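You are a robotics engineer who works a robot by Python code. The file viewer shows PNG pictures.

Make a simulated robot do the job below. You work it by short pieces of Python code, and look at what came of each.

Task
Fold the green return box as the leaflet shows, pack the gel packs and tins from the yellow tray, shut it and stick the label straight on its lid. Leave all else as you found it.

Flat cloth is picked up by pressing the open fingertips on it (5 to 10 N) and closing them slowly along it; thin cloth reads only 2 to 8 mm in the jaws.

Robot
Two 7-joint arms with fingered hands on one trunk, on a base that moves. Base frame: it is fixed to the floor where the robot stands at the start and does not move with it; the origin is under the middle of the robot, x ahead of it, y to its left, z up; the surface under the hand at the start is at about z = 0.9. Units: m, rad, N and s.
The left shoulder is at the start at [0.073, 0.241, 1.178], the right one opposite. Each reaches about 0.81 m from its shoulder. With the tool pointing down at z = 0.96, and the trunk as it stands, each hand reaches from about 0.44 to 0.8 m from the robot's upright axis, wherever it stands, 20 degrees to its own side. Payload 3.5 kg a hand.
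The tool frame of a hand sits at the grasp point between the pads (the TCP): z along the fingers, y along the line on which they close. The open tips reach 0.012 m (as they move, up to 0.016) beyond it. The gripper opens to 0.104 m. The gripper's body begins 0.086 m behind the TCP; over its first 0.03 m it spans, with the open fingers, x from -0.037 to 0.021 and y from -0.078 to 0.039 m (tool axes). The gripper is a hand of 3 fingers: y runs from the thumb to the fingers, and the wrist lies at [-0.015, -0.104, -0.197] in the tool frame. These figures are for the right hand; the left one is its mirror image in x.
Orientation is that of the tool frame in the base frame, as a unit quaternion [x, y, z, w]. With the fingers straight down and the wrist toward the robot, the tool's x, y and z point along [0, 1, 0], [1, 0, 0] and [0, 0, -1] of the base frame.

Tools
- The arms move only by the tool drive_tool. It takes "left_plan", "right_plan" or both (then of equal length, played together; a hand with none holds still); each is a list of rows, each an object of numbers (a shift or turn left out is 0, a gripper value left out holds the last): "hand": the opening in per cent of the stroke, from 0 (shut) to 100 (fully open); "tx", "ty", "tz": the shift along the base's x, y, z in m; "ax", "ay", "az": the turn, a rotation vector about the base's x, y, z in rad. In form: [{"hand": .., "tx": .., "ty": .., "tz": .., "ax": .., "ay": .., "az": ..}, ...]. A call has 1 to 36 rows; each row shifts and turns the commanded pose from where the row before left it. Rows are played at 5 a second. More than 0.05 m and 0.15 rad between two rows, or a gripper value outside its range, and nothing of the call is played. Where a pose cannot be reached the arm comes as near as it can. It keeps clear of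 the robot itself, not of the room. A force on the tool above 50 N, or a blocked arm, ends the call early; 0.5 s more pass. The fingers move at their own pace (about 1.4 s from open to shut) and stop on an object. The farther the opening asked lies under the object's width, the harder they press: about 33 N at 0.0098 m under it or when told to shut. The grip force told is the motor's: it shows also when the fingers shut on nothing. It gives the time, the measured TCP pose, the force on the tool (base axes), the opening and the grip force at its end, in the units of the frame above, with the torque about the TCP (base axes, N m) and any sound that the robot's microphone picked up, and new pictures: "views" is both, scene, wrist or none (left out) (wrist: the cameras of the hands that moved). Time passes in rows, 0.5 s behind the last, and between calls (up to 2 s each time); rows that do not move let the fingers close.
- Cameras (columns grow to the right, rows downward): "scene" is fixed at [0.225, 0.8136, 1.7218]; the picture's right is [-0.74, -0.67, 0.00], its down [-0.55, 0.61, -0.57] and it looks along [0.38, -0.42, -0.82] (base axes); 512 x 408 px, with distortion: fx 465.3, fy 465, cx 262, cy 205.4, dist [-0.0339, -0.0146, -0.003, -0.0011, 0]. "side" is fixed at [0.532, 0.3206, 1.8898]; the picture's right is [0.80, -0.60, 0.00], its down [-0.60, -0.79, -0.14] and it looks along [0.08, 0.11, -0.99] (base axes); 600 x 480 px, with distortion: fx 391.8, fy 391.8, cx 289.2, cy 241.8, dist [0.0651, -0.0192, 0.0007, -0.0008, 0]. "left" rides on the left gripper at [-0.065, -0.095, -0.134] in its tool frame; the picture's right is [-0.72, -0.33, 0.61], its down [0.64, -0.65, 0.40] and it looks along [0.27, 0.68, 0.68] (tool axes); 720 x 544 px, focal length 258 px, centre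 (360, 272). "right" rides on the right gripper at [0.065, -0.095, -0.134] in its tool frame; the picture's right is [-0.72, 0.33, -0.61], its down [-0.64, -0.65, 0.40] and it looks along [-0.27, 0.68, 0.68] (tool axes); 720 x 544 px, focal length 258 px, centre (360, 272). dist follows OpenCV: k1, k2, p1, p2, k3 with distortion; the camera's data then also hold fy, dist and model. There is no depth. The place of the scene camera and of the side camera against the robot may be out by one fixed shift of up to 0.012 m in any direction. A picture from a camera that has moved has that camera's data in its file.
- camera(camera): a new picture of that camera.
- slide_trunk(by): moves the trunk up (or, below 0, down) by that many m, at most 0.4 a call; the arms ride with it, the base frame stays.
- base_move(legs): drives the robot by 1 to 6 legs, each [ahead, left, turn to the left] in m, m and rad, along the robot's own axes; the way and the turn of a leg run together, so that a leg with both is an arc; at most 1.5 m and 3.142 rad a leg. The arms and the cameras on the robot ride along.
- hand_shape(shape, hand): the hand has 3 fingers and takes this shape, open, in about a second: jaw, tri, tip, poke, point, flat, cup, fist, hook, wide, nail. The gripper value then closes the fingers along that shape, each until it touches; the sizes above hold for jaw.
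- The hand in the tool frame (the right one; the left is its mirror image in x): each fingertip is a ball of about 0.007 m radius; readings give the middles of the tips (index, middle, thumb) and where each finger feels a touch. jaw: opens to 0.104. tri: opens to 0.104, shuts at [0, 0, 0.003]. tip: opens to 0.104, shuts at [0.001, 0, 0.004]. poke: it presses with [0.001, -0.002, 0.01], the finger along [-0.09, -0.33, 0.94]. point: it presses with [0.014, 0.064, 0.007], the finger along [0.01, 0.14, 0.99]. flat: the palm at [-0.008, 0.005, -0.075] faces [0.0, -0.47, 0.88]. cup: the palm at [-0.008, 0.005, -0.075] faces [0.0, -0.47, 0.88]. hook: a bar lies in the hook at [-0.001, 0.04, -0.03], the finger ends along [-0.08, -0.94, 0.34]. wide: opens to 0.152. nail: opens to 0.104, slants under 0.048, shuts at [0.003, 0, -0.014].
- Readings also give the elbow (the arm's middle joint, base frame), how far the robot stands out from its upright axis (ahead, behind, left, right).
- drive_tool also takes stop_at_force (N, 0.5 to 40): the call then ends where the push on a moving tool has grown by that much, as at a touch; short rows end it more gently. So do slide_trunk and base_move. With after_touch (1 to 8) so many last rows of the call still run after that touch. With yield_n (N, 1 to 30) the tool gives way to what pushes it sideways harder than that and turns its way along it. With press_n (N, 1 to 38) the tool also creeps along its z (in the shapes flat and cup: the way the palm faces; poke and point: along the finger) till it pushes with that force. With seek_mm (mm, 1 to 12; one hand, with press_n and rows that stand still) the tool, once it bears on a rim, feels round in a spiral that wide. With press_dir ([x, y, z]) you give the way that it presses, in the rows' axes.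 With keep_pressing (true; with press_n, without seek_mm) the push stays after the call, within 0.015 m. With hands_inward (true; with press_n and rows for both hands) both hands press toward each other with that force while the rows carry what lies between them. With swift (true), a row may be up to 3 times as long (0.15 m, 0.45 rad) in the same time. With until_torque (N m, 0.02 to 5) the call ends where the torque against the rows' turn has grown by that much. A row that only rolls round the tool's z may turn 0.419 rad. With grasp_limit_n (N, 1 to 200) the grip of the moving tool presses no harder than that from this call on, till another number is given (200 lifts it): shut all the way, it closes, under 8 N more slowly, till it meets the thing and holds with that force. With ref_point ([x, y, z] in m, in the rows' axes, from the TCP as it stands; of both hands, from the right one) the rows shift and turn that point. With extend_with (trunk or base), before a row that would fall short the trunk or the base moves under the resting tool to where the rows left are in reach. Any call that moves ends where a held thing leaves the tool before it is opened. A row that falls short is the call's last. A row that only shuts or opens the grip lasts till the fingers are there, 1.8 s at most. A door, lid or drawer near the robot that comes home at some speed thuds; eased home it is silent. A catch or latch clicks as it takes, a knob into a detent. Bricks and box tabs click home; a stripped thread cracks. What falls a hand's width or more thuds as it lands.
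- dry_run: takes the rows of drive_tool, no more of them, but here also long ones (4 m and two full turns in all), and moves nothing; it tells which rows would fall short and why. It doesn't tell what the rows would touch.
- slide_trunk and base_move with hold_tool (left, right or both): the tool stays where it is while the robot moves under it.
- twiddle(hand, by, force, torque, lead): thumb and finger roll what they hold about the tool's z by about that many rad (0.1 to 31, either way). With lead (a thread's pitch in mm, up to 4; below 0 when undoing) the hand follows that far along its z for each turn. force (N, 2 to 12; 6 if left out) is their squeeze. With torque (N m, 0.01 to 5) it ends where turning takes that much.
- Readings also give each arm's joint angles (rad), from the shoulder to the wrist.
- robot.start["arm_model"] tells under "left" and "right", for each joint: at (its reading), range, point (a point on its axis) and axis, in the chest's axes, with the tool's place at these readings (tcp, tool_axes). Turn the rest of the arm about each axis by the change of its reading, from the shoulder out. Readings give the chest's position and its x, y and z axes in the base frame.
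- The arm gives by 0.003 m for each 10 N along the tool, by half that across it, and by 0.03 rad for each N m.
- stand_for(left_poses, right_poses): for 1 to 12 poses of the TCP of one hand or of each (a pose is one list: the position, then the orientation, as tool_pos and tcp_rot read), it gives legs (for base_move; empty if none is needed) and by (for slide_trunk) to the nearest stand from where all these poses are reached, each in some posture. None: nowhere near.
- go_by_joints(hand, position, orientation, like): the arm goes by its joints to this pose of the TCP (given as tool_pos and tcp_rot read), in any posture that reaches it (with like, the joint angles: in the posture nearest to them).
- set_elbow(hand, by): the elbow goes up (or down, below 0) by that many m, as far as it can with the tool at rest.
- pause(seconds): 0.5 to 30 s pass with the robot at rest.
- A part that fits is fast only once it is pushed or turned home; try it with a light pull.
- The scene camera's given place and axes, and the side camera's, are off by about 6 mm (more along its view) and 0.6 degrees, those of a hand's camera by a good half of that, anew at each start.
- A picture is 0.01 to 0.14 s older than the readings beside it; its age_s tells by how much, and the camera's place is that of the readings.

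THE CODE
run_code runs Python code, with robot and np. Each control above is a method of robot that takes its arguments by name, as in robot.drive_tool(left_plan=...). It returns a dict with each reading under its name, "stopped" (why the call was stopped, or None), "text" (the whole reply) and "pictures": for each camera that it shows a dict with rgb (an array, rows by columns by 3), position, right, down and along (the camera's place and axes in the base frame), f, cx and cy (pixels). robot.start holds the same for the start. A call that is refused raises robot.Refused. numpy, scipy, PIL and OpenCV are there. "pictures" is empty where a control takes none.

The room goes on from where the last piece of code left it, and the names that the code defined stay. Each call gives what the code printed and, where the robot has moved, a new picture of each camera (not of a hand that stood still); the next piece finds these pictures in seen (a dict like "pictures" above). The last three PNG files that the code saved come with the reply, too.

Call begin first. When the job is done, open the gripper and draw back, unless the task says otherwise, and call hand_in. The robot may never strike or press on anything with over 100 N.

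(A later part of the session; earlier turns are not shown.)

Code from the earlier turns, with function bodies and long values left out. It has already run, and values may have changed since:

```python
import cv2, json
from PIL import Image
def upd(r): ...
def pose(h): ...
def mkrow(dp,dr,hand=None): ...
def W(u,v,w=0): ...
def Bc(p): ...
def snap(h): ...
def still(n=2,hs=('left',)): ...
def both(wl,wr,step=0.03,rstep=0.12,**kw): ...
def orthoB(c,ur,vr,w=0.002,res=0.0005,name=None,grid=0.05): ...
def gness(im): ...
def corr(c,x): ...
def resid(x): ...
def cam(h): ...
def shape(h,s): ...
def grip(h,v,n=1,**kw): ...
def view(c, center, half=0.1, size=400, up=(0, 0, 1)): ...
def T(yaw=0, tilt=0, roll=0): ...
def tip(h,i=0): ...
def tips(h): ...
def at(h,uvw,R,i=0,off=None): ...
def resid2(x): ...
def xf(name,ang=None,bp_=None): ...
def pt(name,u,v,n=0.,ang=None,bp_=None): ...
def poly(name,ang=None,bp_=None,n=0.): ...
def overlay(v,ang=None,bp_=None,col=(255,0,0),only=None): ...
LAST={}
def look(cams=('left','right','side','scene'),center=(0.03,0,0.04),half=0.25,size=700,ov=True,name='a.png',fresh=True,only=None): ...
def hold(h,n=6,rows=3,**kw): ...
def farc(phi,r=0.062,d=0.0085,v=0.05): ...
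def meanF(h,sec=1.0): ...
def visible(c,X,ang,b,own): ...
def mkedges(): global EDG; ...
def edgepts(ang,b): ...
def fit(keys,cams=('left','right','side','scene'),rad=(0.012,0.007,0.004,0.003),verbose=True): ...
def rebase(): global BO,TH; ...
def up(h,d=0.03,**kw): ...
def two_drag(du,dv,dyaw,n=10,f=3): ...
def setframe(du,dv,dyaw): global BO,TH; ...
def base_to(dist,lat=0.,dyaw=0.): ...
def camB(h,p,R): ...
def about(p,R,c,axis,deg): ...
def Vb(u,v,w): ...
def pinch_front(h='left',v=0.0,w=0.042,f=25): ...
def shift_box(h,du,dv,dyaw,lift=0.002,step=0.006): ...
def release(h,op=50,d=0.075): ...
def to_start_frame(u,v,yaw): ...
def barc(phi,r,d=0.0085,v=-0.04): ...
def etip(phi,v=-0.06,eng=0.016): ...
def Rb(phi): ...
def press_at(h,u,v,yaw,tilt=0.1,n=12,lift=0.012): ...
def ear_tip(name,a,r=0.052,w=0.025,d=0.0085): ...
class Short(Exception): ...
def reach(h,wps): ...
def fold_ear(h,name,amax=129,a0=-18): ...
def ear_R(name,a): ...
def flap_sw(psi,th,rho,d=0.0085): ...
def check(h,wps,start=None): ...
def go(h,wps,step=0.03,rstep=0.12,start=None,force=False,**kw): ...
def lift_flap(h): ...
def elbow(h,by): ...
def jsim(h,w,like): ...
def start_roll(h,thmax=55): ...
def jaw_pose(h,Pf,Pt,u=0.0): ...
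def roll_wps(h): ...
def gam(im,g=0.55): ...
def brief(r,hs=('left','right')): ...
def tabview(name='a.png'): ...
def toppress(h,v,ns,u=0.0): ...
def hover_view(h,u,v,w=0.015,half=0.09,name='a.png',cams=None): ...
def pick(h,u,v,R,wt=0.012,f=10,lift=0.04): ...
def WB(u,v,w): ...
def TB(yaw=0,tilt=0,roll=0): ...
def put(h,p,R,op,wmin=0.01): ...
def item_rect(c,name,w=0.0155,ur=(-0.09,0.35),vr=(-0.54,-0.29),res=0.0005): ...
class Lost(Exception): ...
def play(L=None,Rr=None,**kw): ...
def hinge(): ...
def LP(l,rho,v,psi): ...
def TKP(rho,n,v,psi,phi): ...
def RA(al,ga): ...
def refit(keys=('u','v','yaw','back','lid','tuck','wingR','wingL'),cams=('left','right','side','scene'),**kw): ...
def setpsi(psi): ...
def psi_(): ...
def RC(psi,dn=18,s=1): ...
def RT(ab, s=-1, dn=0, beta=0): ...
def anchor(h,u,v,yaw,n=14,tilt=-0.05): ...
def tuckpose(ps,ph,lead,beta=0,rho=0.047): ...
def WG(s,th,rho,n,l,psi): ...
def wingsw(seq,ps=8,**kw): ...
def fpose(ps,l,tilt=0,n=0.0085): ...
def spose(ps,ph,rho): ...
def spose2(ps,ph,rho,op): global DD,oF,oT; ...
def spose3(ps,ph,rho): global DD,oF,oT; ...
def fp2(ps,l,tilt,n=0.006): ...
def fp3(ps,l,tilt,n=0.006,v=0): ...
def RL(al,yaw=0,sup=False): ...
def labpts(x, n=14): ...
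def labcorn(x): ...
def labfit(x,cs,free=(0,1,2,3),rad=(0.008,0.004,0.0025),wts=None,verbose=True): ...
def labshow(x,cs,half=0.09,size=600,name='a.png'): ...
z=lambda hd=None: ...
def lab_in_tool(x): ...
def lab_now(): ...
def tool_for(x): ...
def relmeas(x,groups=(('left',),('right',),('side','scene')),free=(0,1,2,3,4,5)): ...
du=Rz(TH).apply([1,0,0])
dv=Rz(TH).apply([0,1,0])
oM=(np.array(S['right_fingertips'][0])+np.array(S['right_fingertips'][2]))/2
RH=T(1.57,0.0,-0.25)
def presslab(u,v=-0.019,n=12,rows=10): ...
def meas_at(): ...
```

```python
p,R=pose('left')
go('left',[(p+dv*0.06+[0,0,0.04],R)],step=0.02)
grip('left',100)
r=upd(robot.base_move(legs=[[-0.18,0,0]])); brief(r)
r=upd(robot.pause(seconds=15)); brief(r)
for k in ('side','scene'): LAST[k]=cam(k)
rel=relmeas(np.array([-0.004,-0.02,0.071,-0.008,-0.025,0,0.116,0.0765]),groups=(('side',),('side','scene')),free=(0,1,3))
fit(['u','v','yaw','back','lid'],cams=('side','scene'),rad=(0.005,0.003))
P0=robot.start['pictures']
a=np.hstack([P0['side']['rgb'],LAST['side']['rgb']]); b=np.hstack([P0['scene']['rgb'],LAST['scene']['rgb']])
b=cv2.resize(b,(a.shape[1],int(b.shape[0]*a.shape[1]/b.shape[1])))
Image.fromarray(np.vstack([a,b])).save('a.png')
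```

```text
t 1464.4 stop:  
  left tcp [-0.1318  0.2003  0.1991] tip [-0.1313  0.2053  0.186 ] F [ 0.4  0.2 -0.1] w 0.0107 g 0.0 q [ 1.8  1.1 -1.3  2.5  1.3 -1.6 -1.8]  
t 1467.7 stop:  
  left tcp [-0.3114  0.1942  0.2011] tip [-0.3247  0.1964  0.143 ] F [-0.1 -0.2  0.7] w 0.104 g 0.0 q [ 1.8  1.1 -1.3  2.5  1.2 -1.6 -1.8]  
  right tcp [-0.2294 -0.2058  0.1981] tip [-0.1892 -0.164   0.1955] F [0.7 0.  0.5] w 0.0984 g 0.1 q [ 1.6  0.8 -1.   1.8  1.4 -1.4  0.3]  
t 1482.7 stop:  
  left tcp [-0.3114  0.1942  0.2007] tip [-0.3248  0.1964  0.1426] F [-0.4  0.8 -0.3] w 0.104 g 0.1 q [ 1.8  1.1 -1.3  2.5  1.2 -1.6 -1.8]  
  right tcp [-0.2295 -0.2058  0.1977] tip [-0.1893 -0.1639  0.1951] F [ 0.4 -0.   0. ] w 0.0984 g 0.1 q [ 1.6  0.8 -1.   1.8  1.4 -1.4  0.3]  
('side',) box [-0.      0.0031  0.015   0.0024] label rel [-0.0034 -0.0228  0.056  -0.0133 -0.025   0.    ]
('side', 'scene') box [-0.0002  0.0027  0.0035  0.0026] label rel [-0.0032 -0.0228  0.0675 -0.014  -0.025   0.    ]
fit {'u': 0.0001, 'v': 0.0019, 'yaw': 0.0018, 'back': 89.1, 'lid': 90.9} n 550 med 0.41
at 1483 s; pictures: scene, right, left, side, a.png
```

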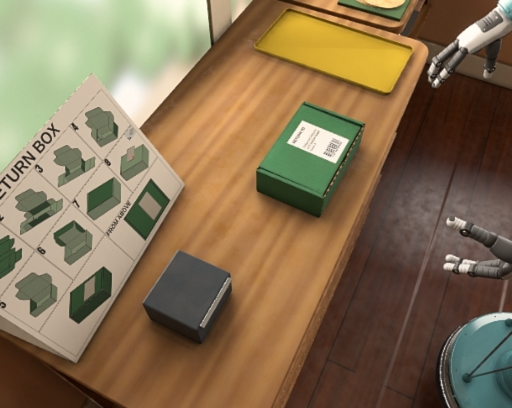

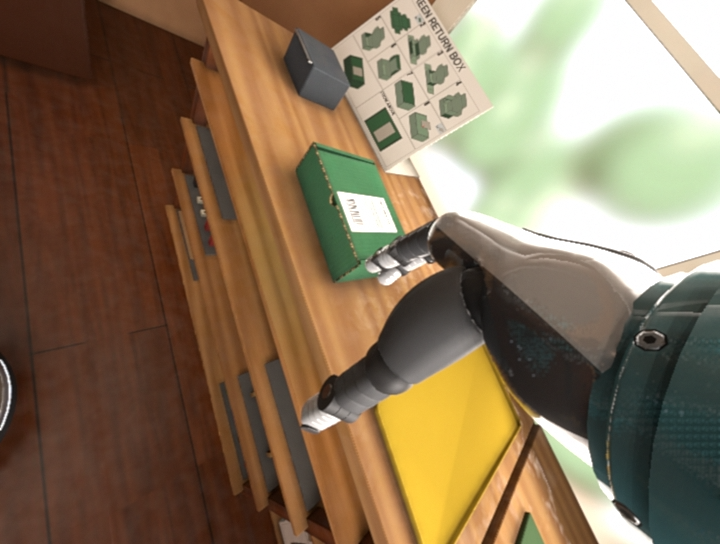

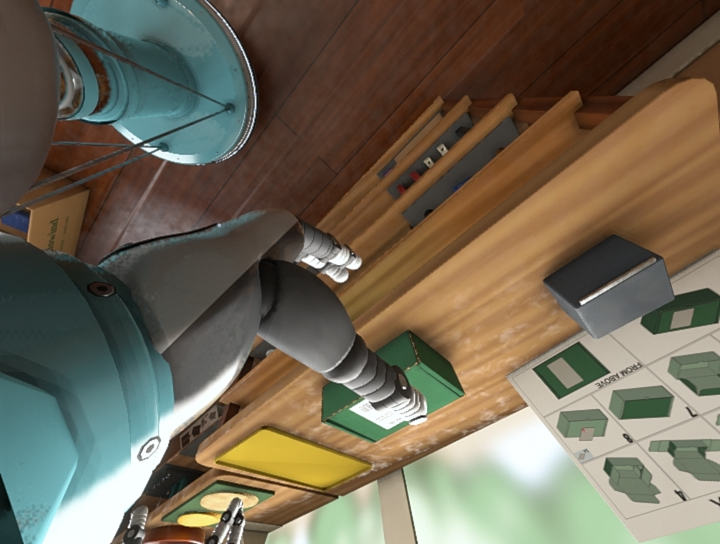

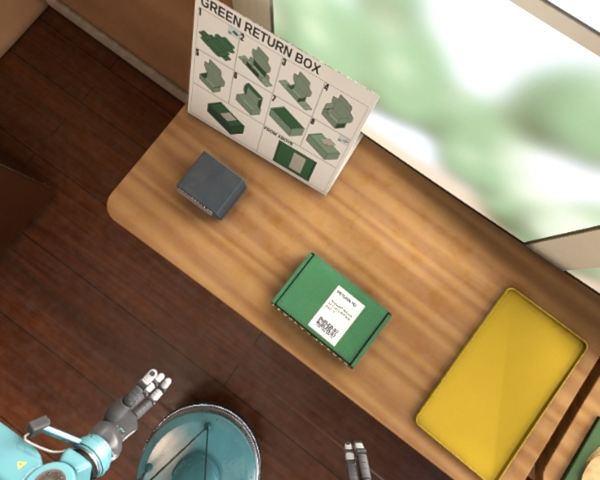

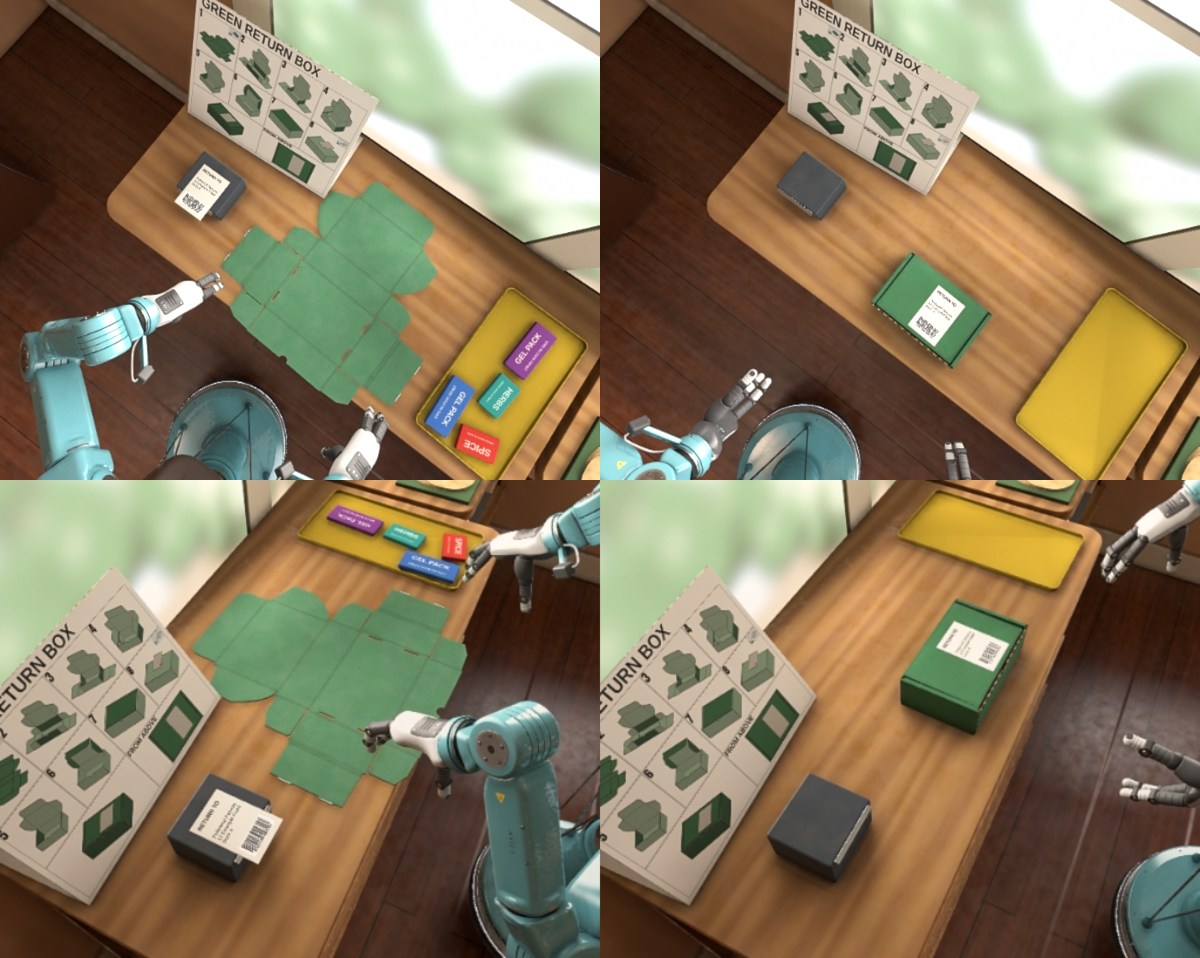

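Request:
hand_in()

```text
Handed in.
```

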